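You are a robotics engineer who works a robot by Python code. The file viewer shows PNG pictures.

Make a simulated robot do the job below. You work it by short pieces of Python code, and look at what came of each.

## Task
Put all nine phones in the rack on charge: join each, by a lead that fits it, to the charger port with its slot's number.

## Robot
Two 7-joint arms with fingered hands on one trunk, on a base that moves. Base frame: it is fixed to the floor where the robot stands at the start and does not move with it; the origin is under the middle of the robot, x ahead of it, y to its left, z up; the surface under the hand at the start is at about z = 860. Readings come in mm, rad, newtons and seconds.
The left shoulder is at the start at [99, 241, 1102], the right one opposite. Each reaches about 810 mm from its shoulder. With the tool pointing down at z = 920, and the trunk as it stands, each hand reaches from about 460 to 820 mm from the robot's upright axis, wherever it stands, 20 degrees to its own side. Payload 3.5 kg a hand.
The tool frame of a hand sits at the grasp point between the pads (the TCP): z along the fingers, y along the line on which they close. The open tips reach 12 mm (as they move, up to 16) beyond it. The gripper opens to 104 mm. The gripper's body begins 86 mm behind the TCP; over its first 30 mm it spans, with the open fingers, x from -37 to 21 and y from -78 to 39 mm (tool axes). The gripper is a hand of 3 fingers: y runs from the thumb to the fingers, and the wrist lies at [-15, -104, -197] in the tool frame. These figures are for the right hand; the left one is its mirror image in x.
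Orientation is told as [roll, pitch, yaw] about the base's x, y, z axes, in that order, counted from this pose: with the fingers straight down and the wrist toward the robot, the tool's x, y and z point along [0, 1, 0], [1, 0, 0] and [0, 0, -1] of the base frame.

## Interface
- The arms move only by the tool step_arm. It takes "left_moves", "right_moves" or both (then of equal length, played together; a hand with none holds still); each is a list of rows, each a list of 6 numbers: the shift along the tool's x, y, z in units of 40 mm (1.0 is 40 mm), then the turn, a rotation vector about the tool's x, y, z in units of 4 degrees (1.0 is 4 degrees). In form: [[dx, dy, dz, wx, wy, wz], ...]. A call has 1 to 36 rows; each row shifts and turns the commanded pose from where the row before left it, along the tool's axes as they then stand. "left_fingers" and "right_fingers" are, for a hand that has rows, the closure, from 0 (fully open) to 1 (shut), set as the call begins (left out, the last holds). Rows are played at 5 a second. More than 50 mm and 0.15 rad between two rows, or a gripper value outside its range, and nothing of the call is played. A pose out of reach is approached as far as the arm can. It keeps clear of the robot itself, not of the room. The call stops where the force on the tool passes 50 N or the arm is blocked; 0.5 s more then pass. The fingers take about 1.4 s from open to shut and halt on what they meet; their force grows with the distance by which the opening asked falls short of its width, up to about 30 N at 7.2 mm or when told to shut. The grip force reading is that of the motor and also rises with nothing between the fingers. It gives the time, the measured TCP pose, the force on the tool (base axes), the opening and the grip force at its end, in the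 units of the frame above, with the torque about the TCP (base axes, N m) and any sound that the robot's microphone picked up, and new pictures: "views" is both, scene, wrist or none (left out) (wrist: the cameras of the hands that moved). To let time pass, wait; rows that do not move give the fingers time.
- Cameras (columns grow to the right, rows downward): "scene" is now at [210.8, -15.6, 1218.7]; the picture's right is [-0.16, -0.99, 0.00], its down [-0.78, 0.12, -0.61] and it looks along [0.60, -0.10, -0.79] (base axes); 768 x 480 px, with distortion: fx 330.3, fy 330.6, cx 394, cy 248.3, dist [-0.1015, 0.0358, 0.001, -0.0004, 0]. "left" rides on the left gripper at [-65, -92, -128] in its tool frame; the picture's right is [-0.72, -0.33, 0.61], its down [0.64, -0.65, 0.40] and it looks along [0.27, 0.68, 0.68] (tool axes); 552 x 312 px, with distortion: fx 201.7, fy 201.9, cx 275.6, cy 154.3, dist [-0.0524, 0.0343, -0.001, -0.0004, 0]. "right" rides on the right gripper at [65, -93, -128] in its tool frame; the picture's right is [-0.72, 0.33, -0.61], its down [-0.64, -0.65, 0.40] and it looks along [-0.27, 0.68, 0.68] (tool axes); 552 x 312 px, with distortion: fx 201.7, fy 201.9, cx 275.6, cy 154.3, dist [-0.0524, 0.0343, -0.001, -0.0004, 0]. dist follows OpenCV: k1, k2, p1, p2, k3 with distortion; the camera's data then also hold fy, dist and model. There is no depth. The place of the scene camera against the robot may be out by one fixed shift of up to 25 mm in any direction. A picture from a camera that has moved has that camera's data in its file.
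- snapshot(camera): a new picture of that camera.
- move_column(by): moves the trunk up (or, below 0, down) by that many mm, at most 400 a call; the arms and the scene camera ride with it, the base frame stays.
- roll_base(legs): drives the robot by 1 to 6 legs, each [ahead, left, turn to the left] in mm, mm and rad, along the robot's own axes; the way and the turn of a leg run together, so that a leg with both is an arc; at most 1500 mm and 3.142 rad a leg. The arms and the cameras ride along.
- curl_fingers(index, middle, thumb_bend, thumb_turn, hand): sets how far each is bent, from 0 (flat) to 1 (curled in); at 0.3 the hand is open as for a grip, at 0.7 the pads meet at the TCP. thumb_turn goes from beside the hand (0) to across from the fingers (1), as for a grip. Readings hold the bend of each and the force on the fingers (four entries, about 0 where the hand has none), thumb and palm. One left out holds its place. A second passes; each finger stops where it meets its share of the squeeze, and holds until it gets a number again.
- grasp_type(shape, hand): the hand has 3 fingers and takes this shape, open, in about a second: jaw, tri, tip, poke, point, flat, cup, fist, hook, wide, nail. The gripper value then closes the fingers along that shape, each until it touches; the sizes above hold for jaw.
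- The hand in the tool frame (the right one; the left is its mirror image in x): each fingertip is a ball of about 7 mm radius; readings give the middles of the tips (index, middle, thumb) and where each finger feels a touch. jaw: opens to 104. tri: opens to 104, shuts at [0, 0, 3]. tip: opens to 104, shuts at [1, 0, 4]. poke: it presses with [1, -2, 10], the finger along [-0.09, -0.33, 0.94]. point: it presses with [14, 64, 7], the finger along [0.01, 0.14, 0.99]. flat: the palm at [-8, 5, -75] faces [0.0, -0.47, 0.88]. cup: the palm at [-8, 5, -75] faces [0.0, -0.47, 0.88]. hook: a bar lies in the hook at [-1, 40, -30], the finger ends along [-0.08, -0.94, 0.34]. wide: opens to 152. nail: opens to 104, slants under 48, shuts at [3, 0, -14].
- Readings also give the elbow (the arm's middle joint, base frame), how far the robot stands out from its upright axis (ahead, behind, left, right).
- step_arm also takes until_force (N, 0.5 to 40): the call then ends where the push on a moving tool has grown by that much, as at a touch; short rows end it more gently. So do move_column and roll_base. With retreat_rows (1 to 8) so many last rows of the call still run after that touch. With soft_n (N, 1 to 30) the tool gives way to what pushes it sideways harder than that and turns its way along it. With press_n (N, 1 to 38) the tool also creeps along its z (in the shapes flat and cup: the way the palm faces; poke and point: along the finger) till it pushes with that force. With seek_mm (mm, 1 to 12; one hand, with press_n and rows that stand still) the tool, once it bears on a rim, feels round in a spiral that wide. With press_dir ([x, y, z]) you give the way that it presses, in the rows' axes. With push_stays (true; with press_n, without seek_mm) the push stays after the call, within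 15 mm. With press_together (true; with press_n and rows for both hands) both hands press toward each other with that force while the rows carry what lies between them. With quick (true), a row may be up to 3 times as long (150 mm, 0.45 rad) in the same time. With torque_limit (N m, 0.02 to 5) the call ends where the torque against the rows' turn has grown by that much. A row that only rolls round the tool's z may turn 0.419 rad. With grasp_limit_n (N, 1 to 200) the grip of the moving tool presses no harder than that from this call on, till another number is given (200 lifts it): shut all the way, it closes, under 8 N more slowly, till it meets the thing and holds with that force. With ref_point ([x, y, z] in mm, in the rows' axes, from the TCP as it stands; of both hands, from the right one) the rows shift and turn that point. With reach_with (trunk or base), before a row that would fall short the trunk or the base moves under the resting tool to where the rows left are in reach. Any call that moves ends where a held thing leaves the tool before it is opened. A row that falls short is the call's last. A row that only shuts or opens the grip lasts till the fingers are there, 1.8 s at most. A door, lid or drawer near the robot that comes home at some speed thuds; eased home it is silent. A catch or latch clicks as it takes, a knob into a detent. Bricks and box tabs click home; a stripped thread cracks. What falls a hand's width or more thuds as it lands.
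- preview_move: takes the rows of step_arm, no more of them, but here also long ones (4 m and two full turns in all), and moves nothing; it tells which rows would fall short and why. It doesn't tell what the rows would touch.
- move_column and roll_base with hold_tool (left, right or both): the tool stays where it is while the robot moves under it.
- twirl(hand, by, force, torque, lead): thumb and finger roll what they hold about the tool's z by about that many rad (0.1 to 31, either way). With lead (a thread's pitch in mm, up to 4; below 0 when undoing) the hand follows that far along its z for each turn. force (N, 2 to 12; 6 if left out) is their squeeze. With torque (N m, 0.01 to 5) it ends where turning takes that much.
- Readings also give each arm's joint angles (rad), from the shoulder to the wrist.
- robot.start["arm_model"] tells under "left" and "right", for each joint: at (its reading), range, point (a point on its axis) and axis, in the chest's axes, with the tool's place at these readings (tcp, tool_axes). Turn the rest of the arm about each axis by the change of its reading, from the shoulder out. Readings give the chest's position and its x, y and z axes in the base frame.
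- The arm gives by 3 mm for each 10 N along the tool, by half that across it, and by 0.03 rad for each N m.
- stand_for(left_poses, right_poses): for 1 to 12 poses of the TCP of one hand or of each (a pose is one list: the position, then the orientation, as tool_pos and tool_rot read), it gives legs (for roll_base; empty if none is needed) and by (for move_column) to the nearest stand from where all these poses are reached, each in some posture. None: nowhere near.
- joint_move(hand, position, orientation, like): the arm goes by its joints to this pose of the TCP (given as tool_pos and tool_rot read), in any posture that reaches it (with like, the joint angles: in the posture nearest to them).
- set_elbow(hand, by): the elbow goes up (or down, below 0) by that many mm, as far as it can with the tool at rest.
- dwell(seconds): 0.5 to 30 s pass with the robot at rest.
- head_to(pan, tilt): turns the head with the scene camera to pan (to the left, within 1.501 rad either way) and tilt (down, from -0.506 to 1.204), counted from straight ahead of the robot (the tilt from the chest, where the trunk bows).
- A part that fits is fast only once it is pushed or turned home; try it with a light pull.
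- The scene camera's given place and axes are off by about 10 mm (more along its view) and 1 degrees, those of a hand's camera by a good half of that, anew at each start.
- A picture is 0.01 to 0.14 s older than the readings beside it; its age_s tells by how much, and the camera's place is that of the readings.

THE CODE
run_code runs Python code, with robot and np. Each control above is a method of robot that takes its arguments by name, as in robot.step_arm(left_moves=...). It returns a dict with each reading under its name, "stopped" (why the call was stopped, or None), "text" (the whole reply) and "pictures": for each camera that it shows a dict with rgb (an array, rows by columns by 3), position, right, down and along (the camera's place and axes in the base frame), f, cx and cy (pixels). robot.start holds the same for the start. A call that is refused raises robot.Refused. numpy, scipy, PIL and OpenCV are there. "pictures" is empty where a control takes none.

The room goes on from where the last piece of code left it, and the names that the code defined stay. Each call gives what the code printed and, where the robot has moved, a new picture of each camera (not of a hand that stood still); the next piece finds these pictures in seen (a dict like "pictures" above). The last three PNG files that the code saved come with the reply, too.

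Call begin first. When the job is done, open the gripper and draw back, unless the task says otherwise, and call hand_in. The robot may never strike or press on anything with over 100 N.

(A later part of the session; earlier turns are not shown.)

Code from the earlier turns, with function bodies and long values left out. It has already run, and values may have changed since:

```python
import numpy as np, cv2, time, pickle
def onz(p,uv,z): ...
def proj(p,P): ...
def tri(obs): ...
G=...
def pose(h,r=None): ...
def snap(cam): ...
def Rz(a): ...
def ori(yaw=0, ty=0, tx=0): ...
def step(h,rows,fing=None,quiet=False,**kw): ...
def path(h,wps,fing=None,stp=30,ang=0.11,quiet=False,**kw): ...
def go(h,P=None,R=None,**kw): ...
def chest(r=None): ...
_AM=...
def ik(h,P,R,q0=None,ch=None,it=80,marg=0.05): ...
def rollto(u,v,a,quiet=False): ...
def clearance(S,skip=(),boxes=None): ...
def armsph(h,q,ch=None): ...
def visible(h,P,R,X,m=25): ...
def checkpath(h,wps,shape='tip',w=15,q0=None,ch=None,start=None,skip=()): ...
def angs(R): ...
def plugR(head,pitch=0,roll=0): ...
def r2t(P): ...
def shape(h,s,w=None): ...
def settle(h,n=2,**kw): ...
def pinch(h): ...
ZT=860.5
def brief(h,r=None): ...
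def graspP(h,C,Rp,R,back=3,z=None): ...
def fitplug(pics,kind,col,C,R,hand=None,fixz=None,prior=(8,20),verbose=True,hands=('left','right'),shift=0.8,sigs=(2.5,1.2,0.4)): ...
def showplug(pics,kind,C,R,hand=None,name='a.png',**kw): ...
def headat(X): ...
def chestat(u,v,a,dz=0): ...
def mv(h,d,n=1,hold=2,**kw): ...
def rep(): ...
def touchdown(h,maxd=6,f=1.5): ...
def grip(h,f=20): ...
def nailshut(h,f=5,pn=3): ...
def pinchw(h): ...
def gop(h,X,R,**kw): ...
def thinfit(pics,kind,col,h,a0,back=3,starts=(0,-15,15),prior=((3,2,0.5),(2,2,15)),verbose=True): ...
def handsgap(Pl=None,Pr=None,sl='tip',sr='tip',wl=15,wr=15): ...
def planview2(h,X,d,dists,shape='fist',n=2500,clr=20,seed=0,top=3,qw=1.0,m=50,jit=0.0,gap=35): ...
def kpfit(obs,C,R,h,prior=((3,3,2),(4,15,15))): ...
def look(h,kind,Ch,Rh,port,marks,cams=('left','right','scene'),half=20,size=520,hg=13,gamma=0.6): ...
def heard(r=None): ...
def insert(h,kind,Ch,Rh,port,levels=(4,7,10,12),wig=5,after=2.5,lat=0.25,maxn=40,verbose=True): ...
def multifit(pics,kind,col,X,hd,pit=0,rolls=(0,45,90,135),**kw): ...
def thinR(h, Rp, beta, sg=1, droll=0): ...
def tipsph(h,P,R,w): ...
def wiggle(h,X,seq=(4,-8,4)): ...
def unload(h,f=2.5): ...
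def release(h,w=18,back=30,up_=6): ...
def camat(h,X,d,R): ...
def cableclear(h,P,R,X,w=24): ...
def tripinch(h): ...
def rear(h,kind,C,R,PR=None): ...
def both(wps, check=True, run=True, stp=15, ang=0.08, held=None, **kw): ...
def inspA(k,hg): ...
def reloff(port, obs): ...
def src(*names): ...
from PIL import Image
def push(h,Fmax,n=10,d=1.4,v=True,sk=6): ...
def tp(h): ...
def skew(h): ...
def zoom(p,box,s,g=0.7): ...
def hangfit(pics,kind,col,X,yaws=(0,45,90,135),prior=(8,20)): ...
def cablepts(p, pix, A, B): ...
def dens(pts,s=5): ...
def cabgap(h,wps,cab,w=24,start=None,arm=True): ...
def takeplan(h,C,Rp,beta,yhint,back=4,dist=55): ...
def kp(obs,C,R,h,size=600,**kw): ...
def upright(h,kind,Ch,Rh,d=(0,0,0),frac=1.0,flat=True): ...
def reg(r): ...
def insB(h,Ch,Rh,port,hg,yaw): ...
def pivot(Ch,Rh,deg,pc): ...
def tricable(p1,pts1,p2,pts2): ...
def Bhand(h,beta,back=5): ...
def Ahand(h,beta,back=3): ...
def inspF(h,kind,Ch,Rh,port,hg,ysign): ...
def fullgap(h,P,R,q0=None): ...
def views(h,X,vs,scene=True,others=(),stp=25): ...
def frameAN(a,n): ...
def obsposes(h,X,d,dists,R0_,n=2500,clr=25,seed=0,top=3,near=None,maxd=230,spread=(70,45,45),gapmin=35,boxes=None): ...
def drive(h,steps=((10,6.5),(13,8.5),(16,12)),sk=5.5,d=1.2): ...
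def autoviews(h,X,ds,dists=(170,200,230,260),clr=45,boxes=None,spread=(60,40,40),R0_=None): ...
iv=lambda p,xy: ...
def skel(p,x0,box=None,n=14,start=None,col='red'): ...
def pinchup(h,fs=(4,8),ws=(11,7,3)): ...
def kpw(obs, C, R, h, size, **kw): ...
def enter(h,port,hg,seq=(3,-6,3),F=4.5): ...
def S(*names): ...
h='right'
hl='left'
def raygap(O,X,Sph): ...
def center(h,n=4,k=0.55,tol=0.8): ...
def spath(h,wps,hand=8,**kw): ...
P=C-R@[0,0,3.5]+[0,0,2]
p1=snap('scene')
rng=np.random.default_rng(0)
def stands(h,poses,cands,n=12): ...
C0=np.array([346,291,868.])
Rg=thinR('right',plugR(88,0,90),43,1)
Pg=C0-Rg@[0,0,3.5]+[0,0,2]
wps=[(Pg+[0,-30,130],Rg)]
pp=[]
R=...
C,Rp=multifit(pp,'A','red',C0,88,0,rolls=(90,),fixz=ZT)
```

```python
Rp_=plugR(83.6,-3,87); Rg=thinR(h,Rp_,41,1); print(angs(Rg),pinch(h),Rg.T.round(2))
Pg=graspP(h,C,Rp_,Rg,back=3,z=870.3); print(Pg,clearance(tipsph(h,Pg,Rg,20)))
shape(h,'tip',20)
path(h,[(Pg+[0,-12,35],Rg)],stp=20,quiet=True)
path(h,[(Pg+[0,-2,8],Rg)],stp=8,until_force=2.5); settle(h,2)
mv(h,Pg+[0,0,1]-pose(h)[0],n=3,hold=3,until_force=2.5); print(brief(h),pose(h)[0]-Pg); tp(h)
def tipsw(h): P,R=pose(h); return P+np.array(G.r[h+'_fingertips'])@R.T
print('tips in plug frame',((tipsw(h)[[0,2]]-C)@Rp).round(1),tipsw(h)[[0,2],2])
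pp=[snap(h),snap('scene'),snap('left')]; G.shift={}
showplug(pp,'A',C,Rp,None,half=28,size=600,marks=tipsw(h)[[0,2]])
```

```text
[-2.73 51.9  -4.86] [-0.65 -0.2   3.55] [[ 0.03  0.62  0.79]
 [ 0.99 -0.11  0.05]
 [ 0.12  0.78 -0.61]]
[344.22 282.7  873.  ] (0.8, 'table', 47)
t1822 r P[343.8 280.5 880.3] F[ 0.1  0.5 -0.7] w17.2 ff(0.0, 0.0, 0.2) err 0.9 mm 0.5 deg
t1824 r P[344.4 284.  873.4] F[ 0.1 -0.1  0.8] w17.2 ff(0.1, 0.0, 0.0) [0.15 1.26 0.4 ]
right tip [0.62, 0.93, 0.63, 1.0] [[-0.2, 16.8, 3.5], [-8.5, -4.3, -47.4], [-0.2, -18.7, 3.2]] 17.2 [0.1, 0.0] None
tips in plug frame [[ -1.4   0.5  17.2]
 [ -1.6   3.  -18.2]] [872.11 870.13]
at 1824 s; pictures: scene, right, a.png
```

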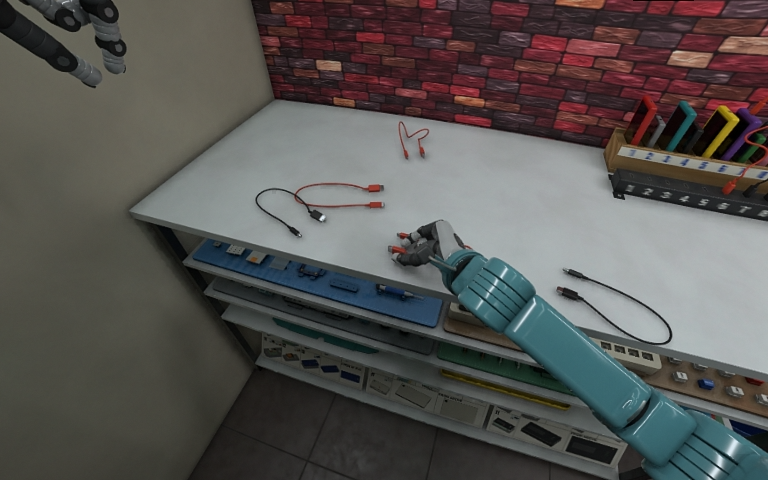

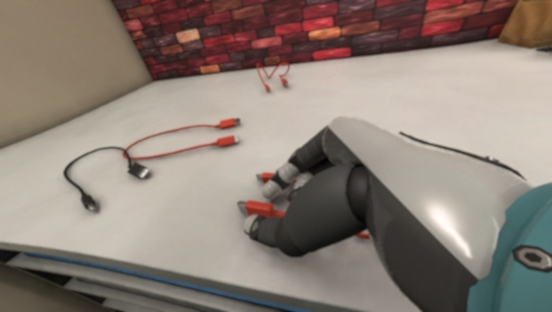

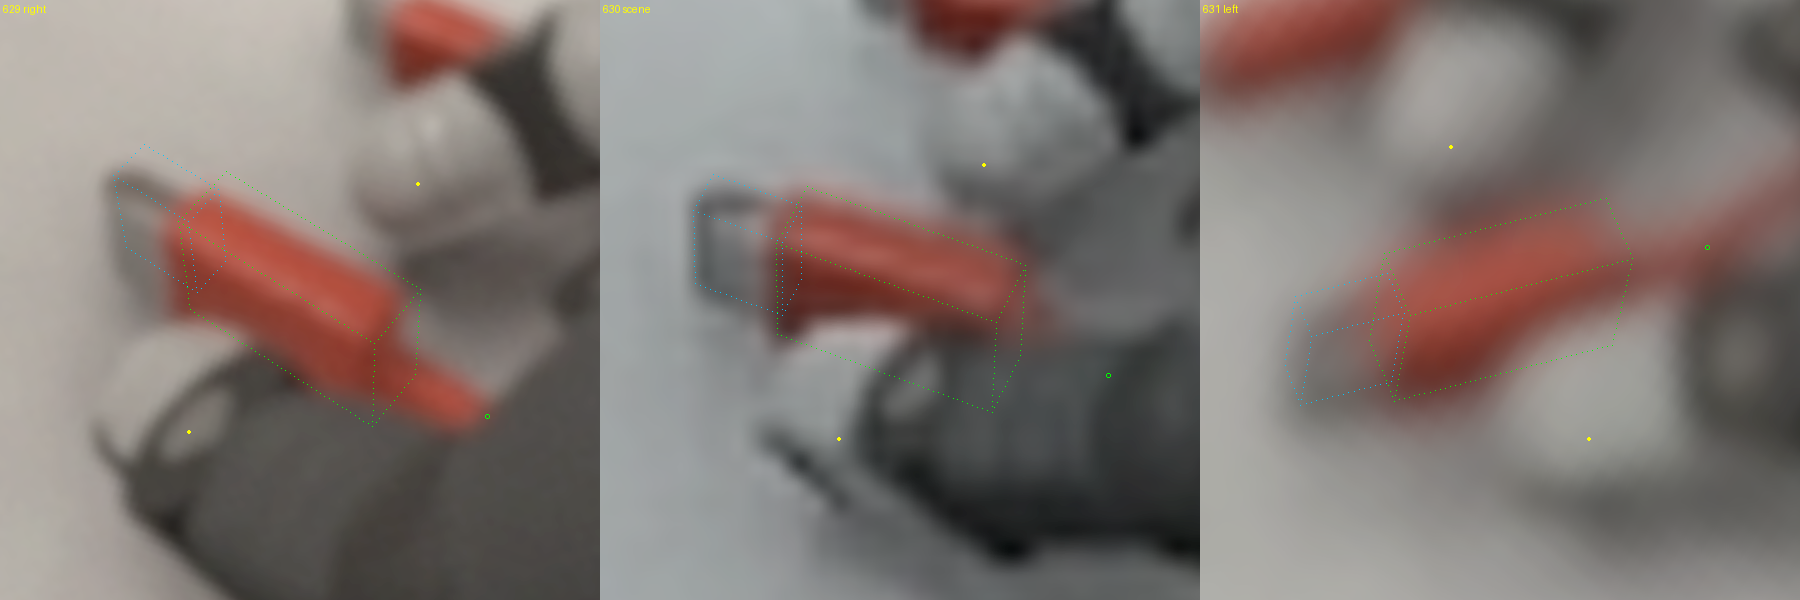

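```python
mv(h,(-1,-1,-0.9),hold=3,until_force=2.5); print(brief(h),G.r.get(h+'_touch'),tipsw(h)[[0,2],2])
pinchup(h,fs=(4,8),ws=(13,10,7,3))
P,R=pose(h); CAh=R.T@(C+[-1,0,-0.7]-P); RAh=R.T@plugR(83.6,-2,88)
mv(h,(0,0,25),n=4,hold=3); tp(h)
pp=[snap(h),snap('scene'),snap('left')]
showplug(pp,'A',CAh,RAh,h,half=28,size=600)
```

```text
t1824 r P[344.  281.2 874. ] F[-0.4  0.7 -0.1] w17.2 ff(0.0, 0.1, 0.0) None [872.71 870.73]
right tip [0.69, 0.98, 0.67, 1.0] [[0.9, 9.2, 3.3], [-8.4, -3.1, -54.6], [0.6, -11.3, 1.9]] 10.5 [1.6, 1.7] [[1.3, 3.6, 3.4], None, [0.4, -4.2, 2.6]]
right tip [0.69, 1.0, 0.67, 1.0] [[1.7, 8.0, 3.4], [-7.7, -2.4, -57.7], [-0.3, -9.3, 2.0]] 8.1 [6.5, 6.4] [[1.1, 4.2, 2.3], None, [1.2, -4.5, 3.9]]
right tip [0.69, 1.0, 0.67, 1.0] [[0.6, 7.6, 3.4], [-7.7, -2.4, -57.7], [-0.3, -9.3, 2.0]] 8.1 [6.6, 6.7] [[0.9, 4.4, 2.8], None, [0.9, -3.5, 2.9]]
at 1832 s; pictures: scene, right, a.png
```

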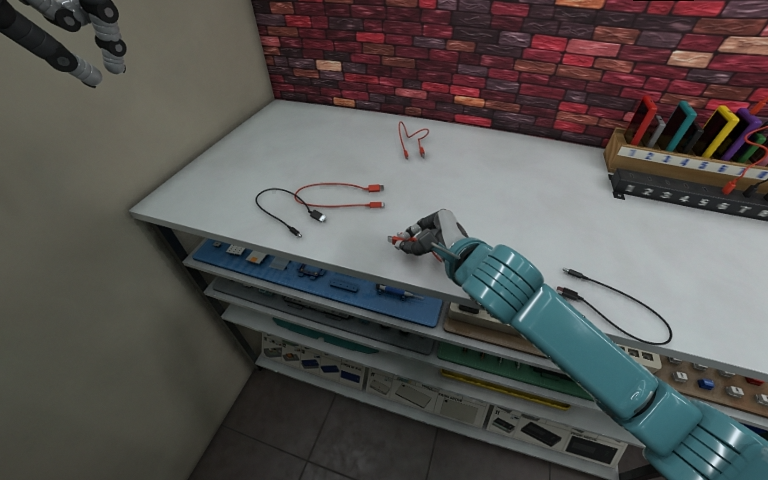

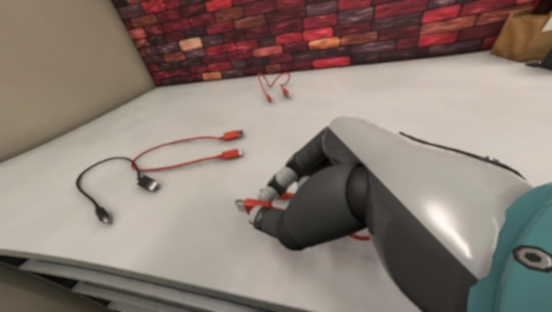

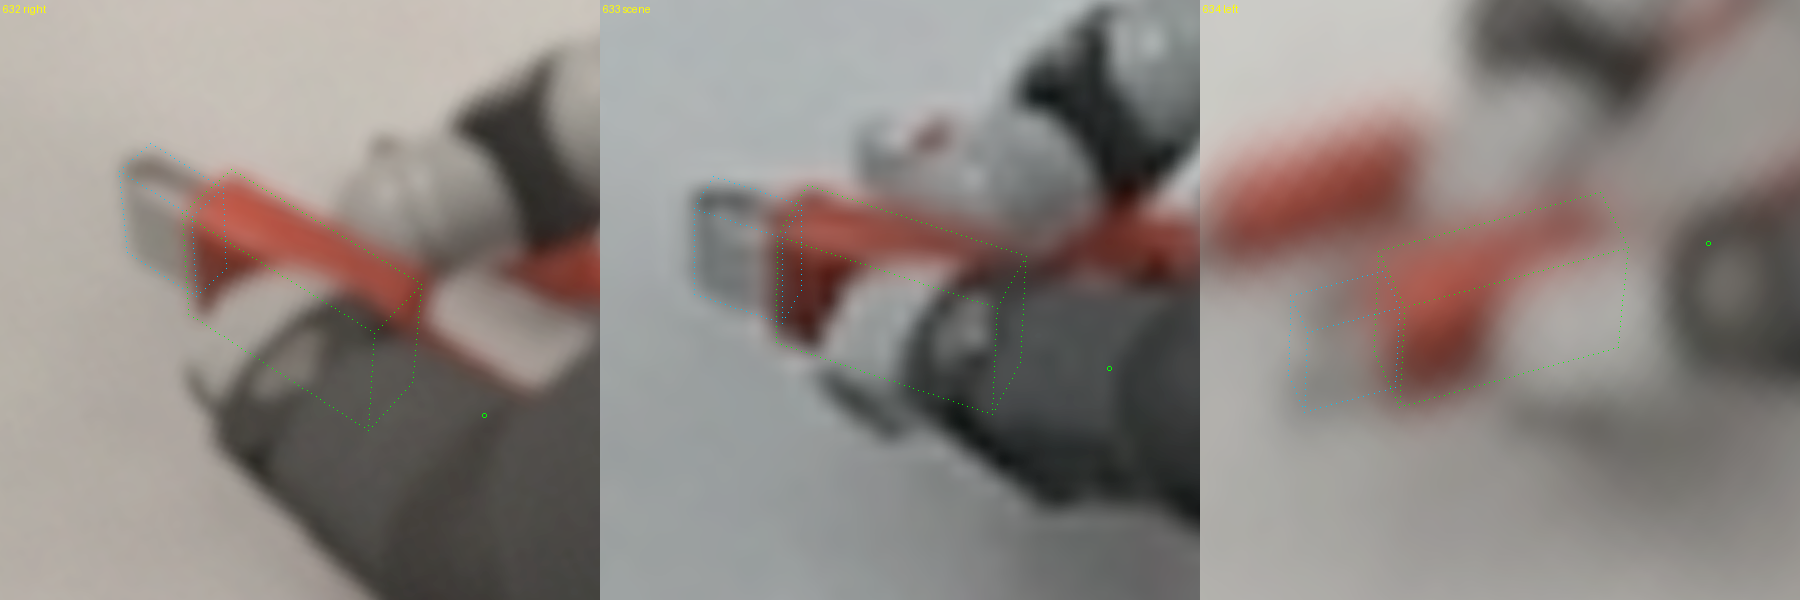

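```python
step(h,[[0]*6]*3,fing=1.0,grasp_limit_n=10,quiet=True); tp(h)
R=pose(h)[1]
spath(h,[((380,260,1000),R),((420,235,1130),ori(-3,45,-5)),((440,220,1250),ori(0,38,-5))],stp=14)
reg(robot.dwell(seconds=2.)); tp(h); headat((440,200,1080))
pp=[snap('scene'),snap(h),snap('left')]
showplug(pp,'A',CAh,RAh,h,half=28,size=600)
```

```text
right tip [0.69, 1.0, 0.67, 1.0] [[0.6, 7.6, 3.4], [-7.7, -2.4, -57.7], [0.2, -9.6, 2.0]] 7.2 [8.1, 8.3] [[1.3, 5.0, 3.1], None, [0.5, -4.3, 3.0]]
t1838 r P[ 440.4  219.  1249.9] F[-1.7 -0.5 -1.4] w7.4 ff(8.4, 0.1, 8.3) err 1.1 mm 0.4 deg
right tip [0.69, 1.0, 0.67, 1.0] [[0.6, 7.6, 3.4], [-7.7, -2.4, -57.7], [0.2, -9.6, 2.0]] 7.4 [8.3, 8.3] [[0.7, 4.3, 2.8], None, [0.8, -4.0, 2.2]]
at 1842 s; pictures: scene, right, a.png
```

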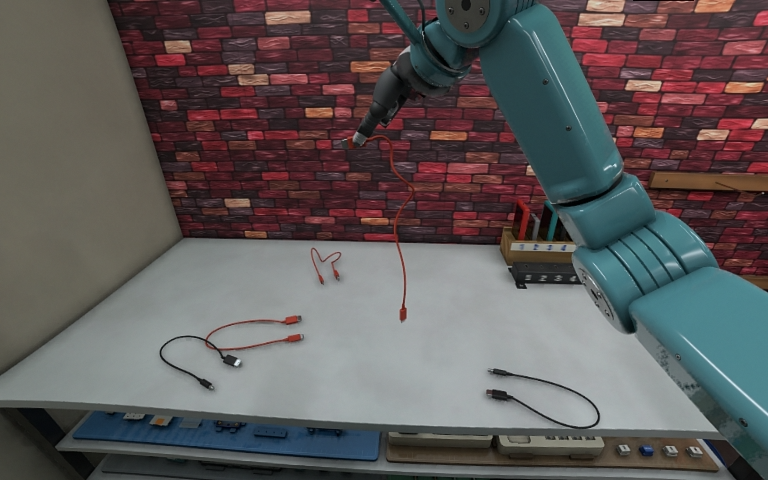

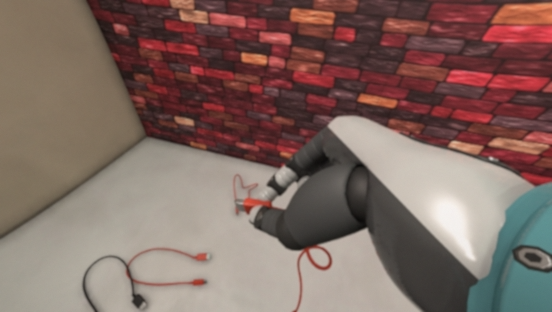

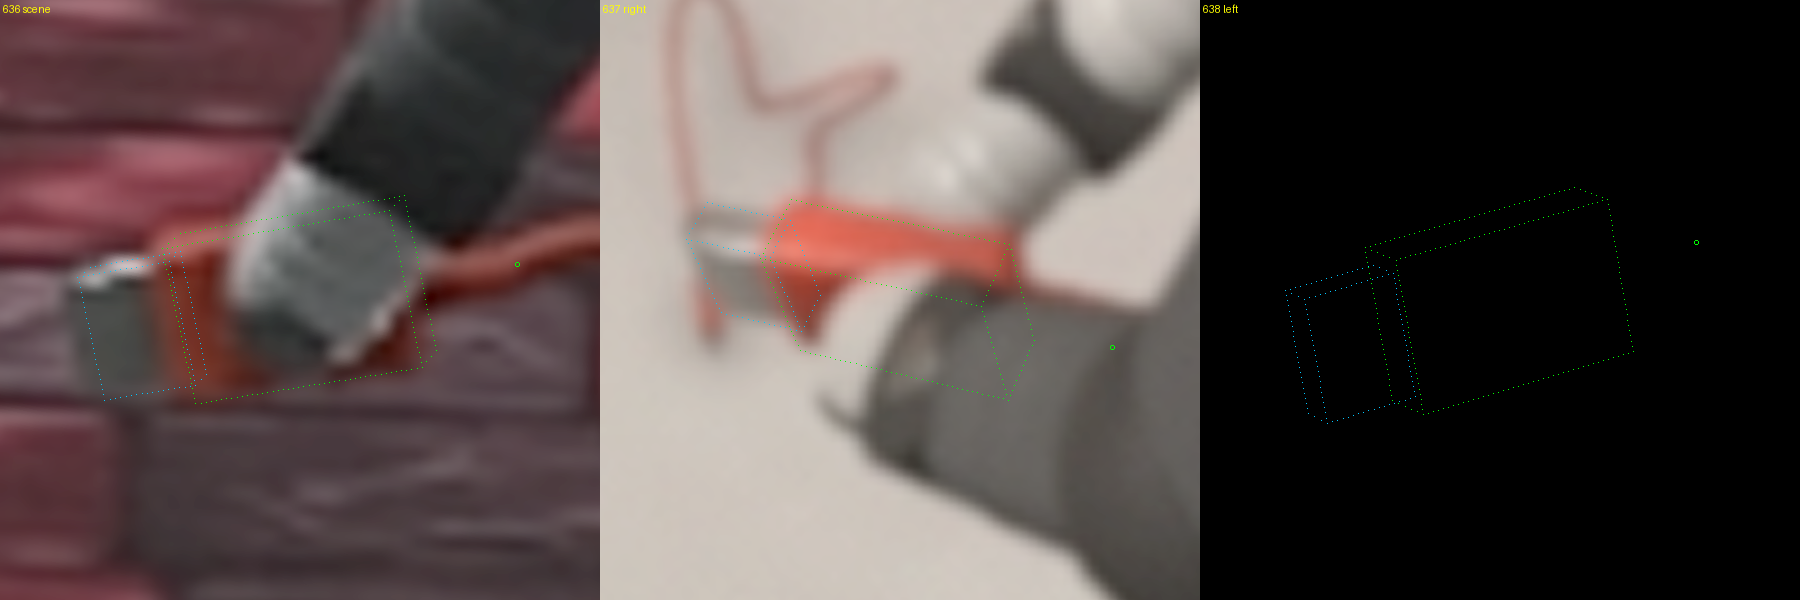

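```python
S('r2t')
spath(h,[(r2t((520,-30,1290)),ori(17-5,35,-5))],stp=12)
rollto(-20,-395,0.0); rollto(34,-395,0.0)
reg(robot.move_column(by=-58.)); print(chest()[0],brief(h),brief(hl)); tp(h)
headat((560,-420,1030))
```

```text
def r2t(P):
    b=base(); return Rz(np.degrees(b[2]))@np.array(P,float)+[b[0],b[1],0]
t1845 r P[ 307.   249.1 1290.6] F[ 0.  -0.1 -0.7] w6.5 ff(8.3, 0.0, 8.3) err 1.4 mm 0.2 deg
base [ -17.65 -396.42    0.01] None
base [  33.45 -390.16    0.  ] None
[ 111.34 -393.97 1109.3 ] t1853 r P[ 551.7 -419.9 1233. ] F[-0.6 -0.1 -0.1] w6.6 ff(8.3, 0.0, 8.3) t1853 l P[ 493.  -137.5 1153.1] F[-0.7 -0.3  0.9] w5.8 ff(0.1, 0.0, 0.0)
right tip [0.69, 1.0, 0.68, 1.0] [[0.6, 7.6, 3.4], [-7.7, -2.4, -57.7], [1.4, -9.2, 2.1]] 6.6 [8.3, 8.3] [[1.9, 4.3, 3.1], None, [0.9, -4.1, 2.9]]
at 1854 s; pictures: scene, right, left
```

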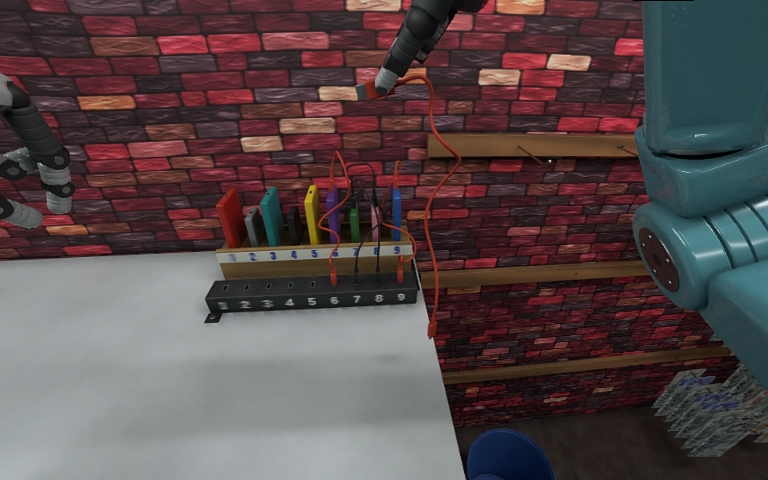

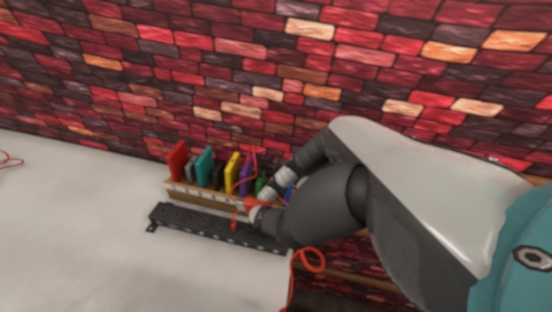

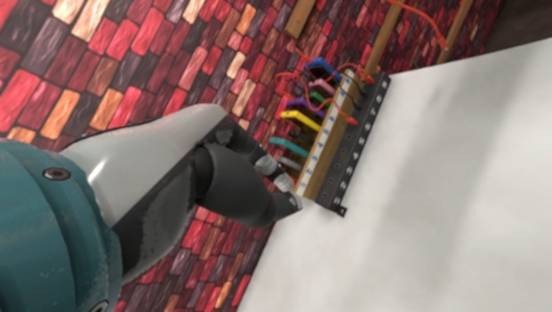

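```python
spath(h,[((550,-305,1262),ori(5,33,-5))],stp=10); reg(robot.dwell(seconds=3.)); tp(h)
ps_=snap('scene'); pl_=snap('left')
Image.fromarray(ps_['rgb']).save('a.png')
```

```text
t1858 r P[ 548.6 -305.8 1263.3] F[-0.1  0.2  0.1] w6.6 ff(8.3, 0.0, 8.4) err 2.0 mm 0.3 deg
right tip [0.69, 1.0, 0.68, 1.0] [[0.6, 7.6, 3.4], [-7.7, -2.4, -57.7], [1.4, -9.2, 2.1]] 6.6 [8.3, 8.3] [[1.0, 3.4, 3.6], None, [0.8, -4.1, 2.5]]
at 1861 s; pictures: scene, right, a.png
```

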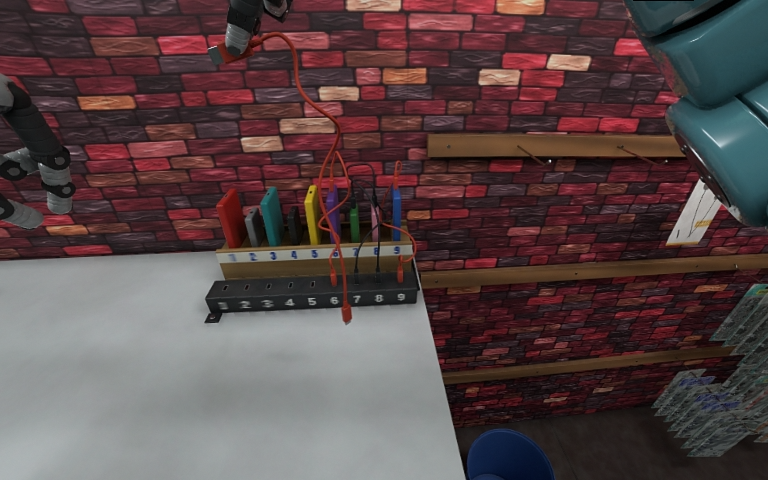

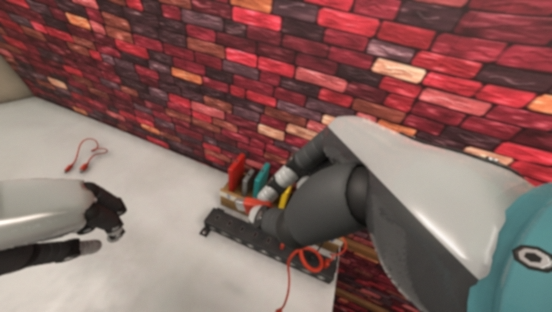

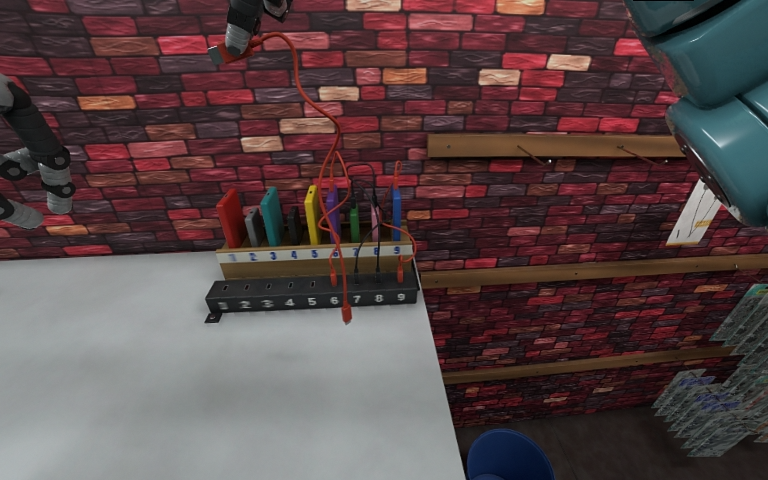

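```python
X=onz(ps_,(347,314),985); print(X, onz(ps_,(347,314),1000))
shape(hl,'tip',20)
VL=[((-50,85,100),ori(-35,0,5)),((-85,5,105),ori(-5,0,15))]
X=np.array([550.,X[1],990]); X=onz(ps_,(347,314),990)
spath(hl,[((520,-200,1060),ori(-30,5,0))],stp=25,quiet=True); settle(hl,2); pl_=snap('left')
Image.fromarray(pl_['rgb']).resize((1104,624)).save('a.png'); print(proj(pl_,X))
```

```text
[ 531.9  -368.43  985.  ] [ 516.43 -370.14 1000.  ]
[378.16  69.7 ]
at 1864 s; pictures: scene, left, a.png
```

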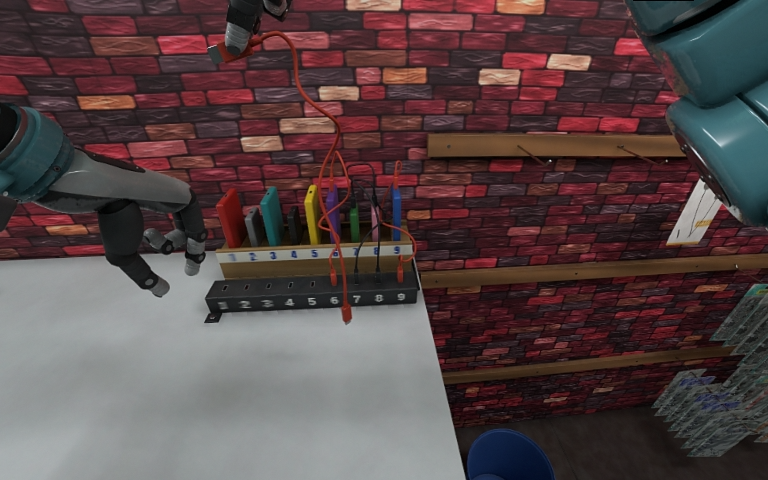

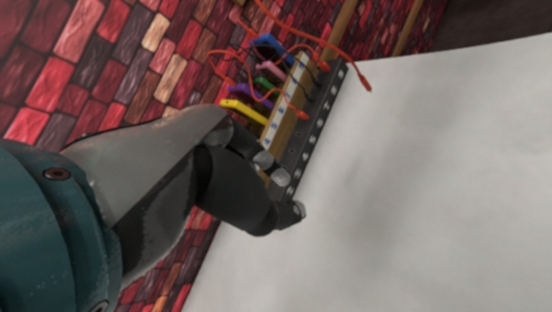

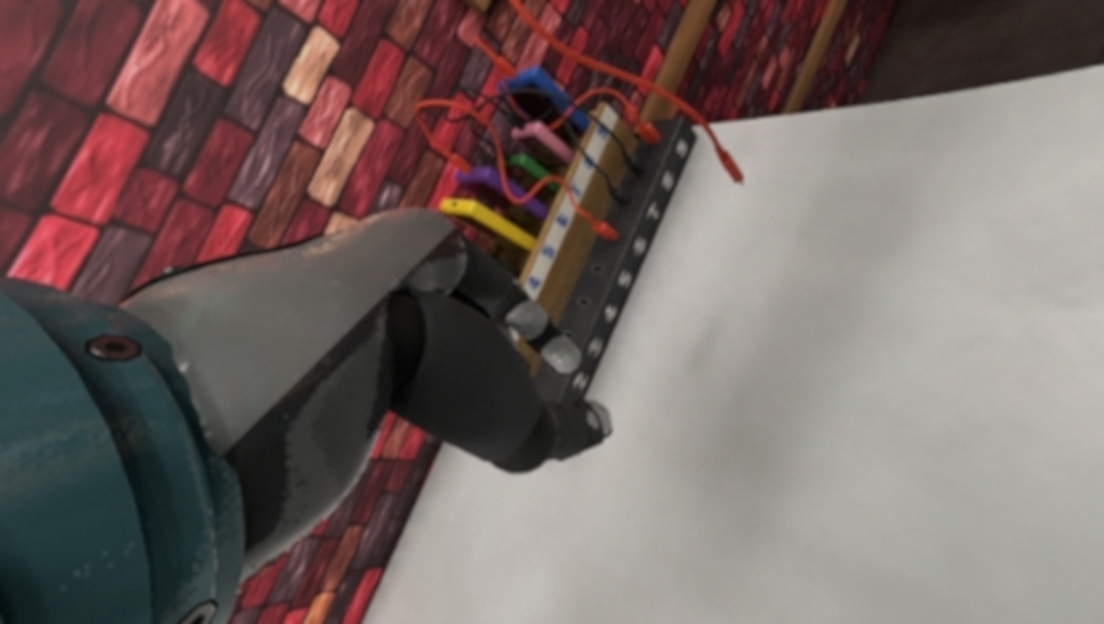

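```python
tp(hl); print(brief(hl))
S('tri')
X=tri([(ps_,(347,314)),(pl_,(365.5,83))]); print(X)
```

```text
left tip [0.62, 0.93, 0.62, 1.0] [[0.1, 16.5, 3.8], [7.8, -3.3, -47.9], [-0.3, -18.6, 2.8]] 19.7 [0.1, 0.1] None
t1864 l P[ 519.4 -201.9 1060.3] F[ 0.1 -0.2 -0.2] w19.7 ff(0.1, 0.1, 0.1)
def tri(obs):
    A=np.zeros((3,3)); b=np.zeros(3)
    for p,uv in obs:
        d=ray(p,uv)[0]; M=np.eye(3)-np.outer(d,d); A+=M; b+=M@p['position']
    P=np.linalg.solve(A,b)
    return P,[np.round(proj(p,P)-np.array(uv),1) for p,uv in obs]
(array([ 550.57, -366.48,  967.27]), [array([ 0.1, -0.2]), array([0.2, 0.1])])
at 1864 s; pictures: none, as the robot has not moved
```

```python
X=X[0]
pp=views(hl,X,VL)
C,Rp=hangfit(pp,'C','red',X)
showplug(pp,'C',C,Rp,None,half=25,size=600)
```

```text
view [ 604. -276.  922.] cable 79.8 gap (119.2, np.float64(0.2)) (56.9, 'charger', 28) 0.0 True
view [ 526. -303.  915.] cable 37.4 gap (95.4, np.float64(0.1)) (48.8, 'table', 28) 0.0 True
hang [ 546.6 -365.1  976.9] axis [-0.07  0.03 -1.  ] normal [ 0.88  0.47 -0.04] nyaw 28 cost 249
at 1869 s; pictures: scene, left, a.png
```

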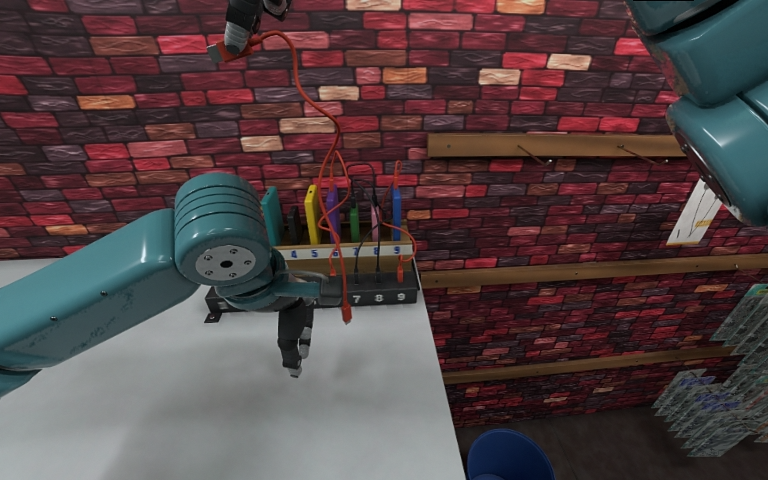

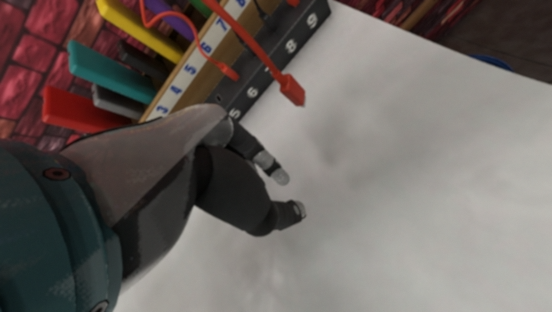

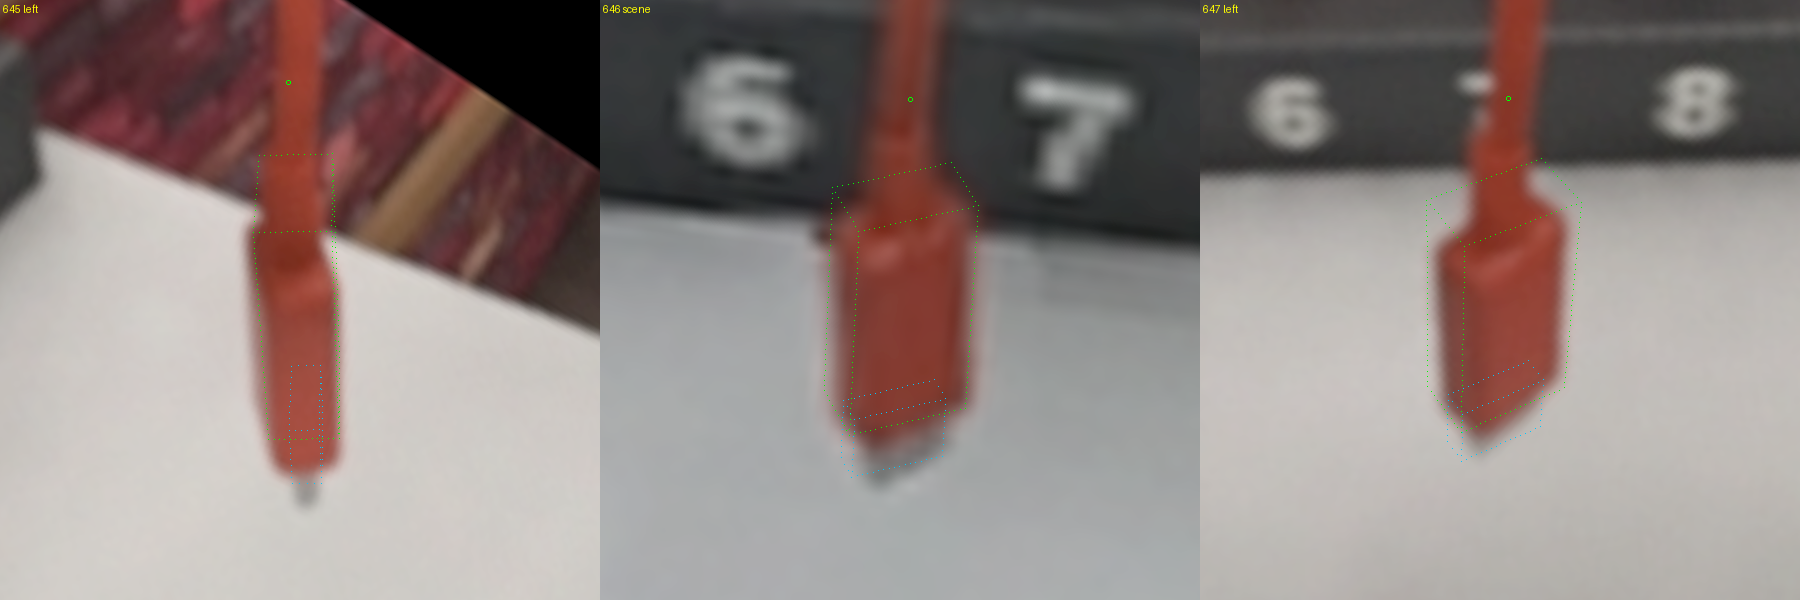

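```python
p=G.pics
obs=[(p[645],(305,470),(11,5.25,0)),(p[645],(305,300),(-11,5.25,0)),(p[645],(305,505),(17.5,4.2,0)),
(p[646],(275,448),(11,5.25,-3)),(p[646],(275,255),(-11,5.25,-3)),(p[646],(368,405),(11,-5.25,-3)),(p[646],(235,415),(11,5.25,3)),
(p[647],(278,280),(-11,5.25,-3)),(p[647],(278,437),(11,5.25,-3)),(p[647],(365,220),(-11,-5.25,-3)),(p[647],(358,380),(11,-5.25,-3)),(p[647],(238,245),(-11,5.25,3))]
C,Rp=kp(obs,C,Rp,None,prior=((8,8,8),(25,15,15))); print(Rp.T.round(2))
C,Rp=fitplug(pp[1:],'C','red',C,Rp,prior=(2,6)); print(Rp.T.round(2))
showplug(pp,'C',C,Rp,None,half=25,size=600)
for yh in ((1,0,0),(-1,0,0)):
    P,R,ap=takeplan(hl,C,Rp,37,np.array(yh,float),back=4); print(P,angs(R).round(0),ap,checkpath(hl,[(P-ap*55,R),(P,R)]),fullgap(hl,P,R))
```

```text
kp change [  8.4  -3.6   3.7 -13.3  -1.7  -3.1] rms 0.24 C [ 551.  -366.3  968.1] a [-0.011, 0.005, -1.0]
[[-0.01  0.01 -1.  ]
 [-0.66  0.75  0.01]
 [ 0.75  0.66 -0.  ]]
fit C [ 550.7 -366.5  971.2] angs [178.8  69.4 126.1] cost 84.8 sh [-0.9  0.1  0.4 -0.9]
[[-0.35  0.01 -0.94]
 [-0.74  0.6   0.28]
 [ 0.57  0.8  -0.21]]
[ 554.68 -367.87  977.01] [39. 52. 20.] [-0.89  0.45  0.  ] {'hand': (54.7, 'table', 28), 'arm': (140.5, 'table', 6), 'err': np.float64(136.2), 'jump': np.float64(0.38), 'q': array([ 2.21, -0.38, -2.43,  0.79,  2.18, -1.99,  1.29])} (54.5, np.float64(95.7))
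[ 551.54 -365.33  978.21] [-121.   20.  -13.] [ 0.42 -0.91  0.  ] {'hand': (53.6, 'table', 28), 'arm': (107.8, 'table', 6), 'err': np.float64(0.0), 'jump': np.float64(0.19), 'q': array([ 1.45,  0.43, -0.9 ,  1.49,  1.91, -1.46, -1.28])} (102.4, np.float64(0.2))
at 1869 s; pictures: a.png
```

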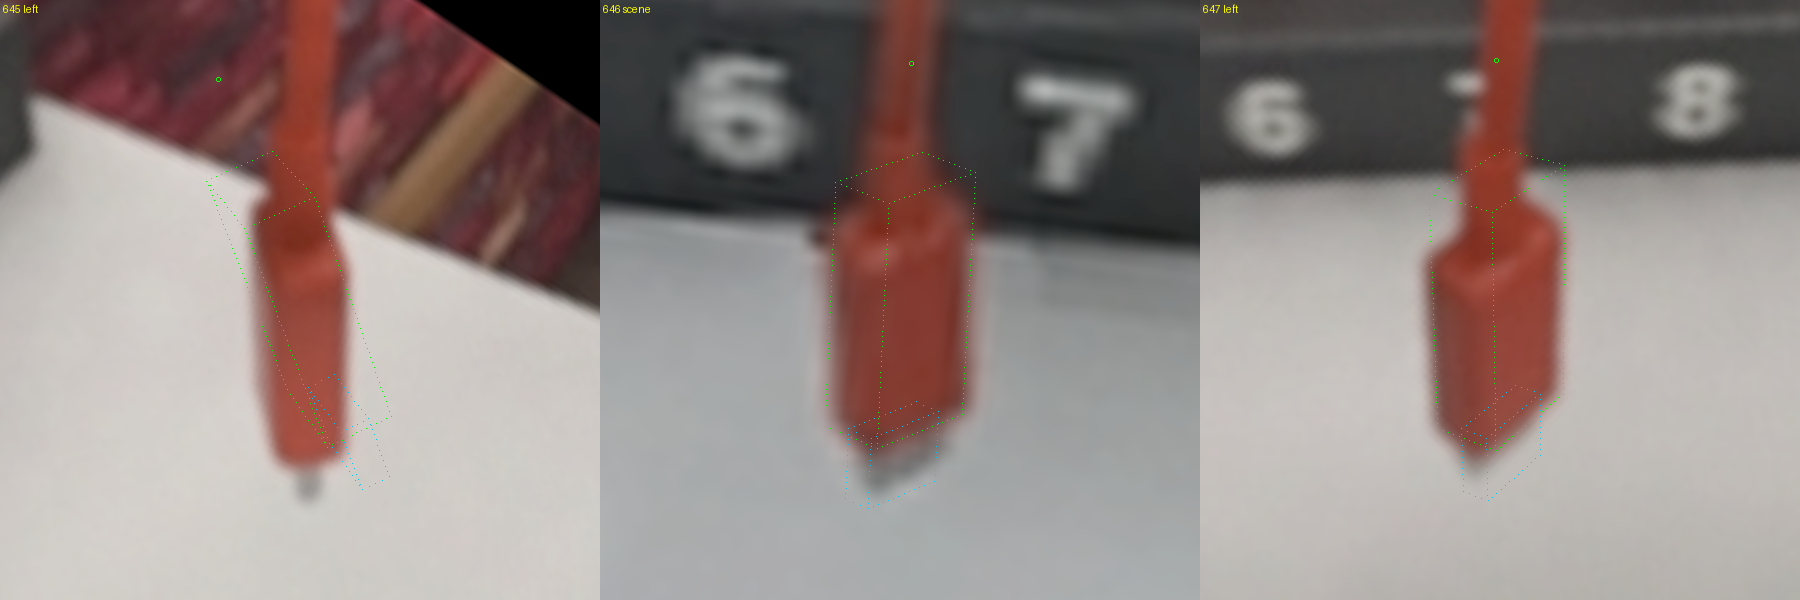

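```python
C=np.array([551.,-366.3,968.1]); Rp=frameAN([-0.01,0.005,-1],[0.75,0.66,0])
P,R,ap=takeplan(hl,C,Rp,36,np.array([-1.,0,0]),back=4); print(P,angs(R).round(0),ap)
P0_,R0_=pose(hl)
wps=[((500,-250,985),ori(-60,25,0)),(P-ap*55,R)]; c=checkpath(hl,wps+[(P,R)]); print(c,fullgap(hl,P,R))
cab=np.array([C,C+[0,0,60],C+[0,15,110],C+[10,5,180],C+[0,20,290]]); print(cabgap(hl,wps+[(P,R)],cab,w=20))
spath(hl,wps,stp=18); settle(hl,3)
pp=[snap(hl),snap('scene')]; G.shift={}
showplug(pp,'C',C,Rp,None,half=25,size=600)
```

```text
[ 549.71 -364.79  974.95] [-138.   35.   -0.] [ 0.66 -0.75  0.  ]
{'hand': (58.2, 'table', 28), 'arm': (126.8, 'table', 6), 'err': np.float64(0.0), 'jump': np.float64(0.2), 'q': array([ 1.51,  0.54, -1.03,  1.65,  1.92, -1.32, -1.6 ])} (102.3, np.float64(0.0))
[(34.2, 6), (48.6, 46), (8.1, 47)]
t1875 l P[ 511.2 -322.4  976.1] F[-0.4 -0.3 -0.5] w19.7 ff(0.1, 0.0, 0.0) err 2.8 mm 0.5 deg
at 1875 s; pictures: scene, left, a.png
```

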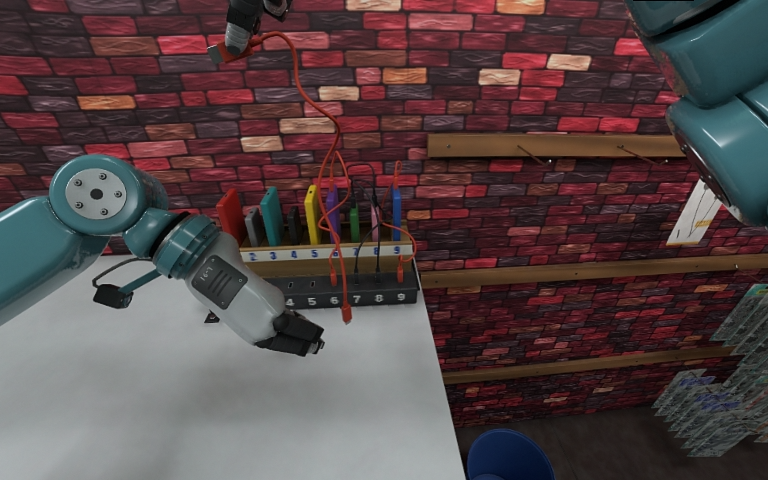

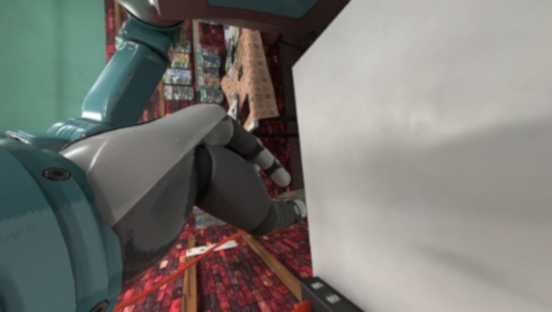

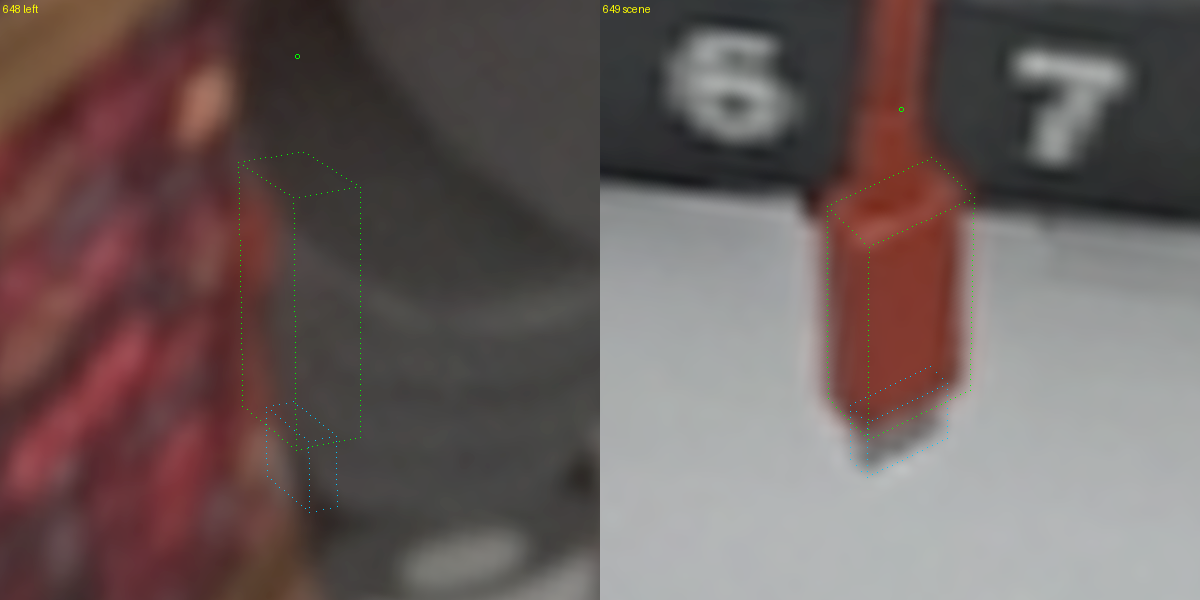

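```python
go(hl,P-ap*12,R,stp=8,quiet=True); settle(hl,2); mv(hl,P-pose(hl)[0],n=3,hold=4); e=P-pose(hl)[0]
if np.linalg.norm(e)>1.2: mv(hl,e*0.7,hold=3)
print(brief(hl),pose(hl)[0]-P); print('tips in plug frame',((tipsw(hl)[[0,2]]-C)@Rp).round(1))
pp=[snap(hl),snap('scene'),snap(h)]
showplug(pp,'C',C,Rp,None,half=28,size=600,marks=tipsw(hl)[[0,2]])
```

```text
t1879 l P[ 550.3 -365.4  974.3] F[-0.9  0.1  0. ] w19.7 ff(0.0, 0.0, 0.0) [ 0.59 -0.6  -0.65]
tips in plug frame [[ -3.1  -1.  -16.5]
 [ -3.8  -0.3  18.6]]
at 1879 s; pictures: scene, left, a.png
```

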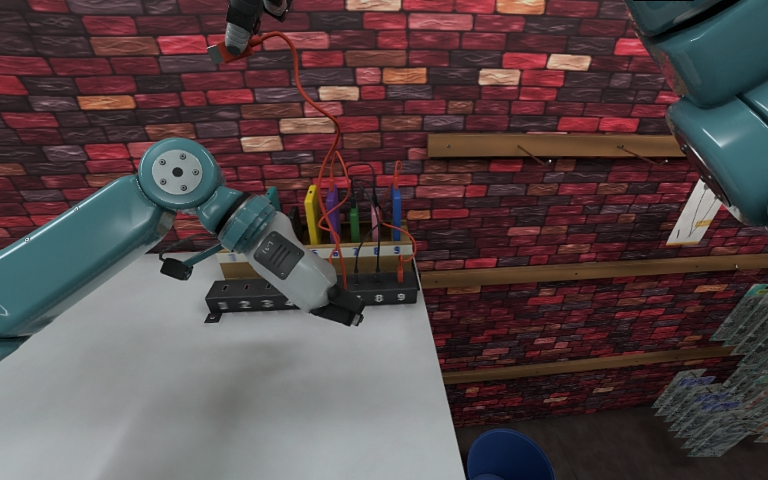

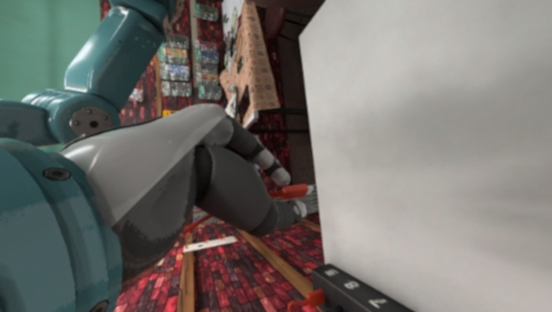

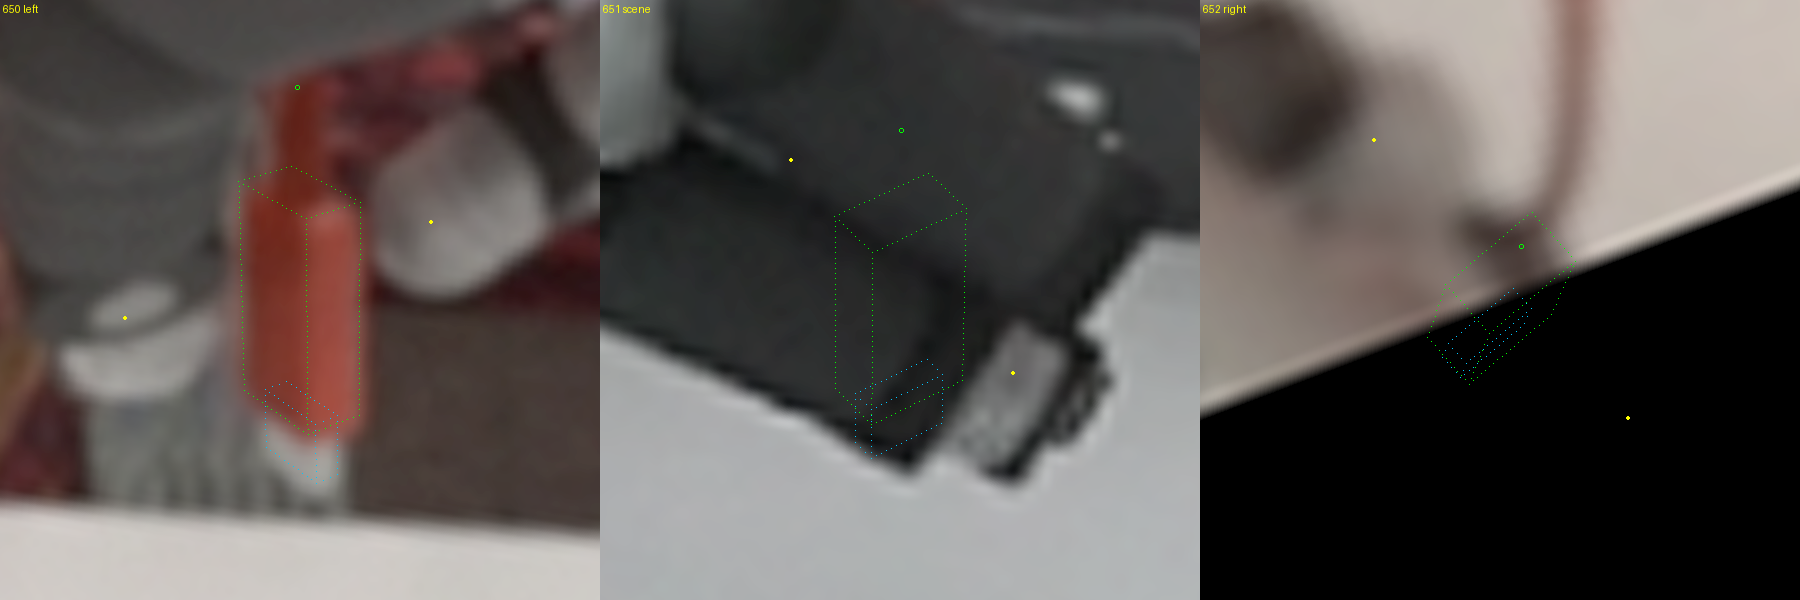

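```python
pinchup(hl,fs=(4,7,10),ws=(13,9,6,3))
P,R=pose(hl); CCh=R.T@(C-P); RCh=R.T@Rp
t=np.array(G.r['left_fingertips']); CCh[1]=(t[0,1]+t[2,1])/2
pp=[snap(hl),snap('scene')]
showplug(pp,'C',CCh,RCh,hl,half=28,size=600)
```

```text
left tip [0.68, 0.97, 0.7, 1.0] [[-1.9, 3.0, 3.8], [9.0, -3.2, -53.4], [-0.3, -7.0, 2.7]] 0.0 [4.1, 4.1] [[-1.6, 2.9, 3.9], None, [0.4, -3.4, 3.5]]
left tip [0.7, 1.0, 0.7, 1.0] [[-0.9, 4.3, 4.4], [8.9, -2.9, -58.1], [0.5, -5.1, 2.6]] 0.0 [7.4, 7.4] [[-1.2, 3.1, 4.2], None, [0.3, -3.7, 2.7]]
left tip [0.71, 1.0, 0.7, 1.0] [[-3.5, -1.2, 3.2], [8.9, -2.9, -58.1], [5.8, -4.1, 2.4]] 0.0 [14.0, 12.2] [[-1.6, 1.5, 2.1], None, [4.1, -3.4, 2.4]]
skewing
at 1887 s; pictures: scene, left, a.png
```

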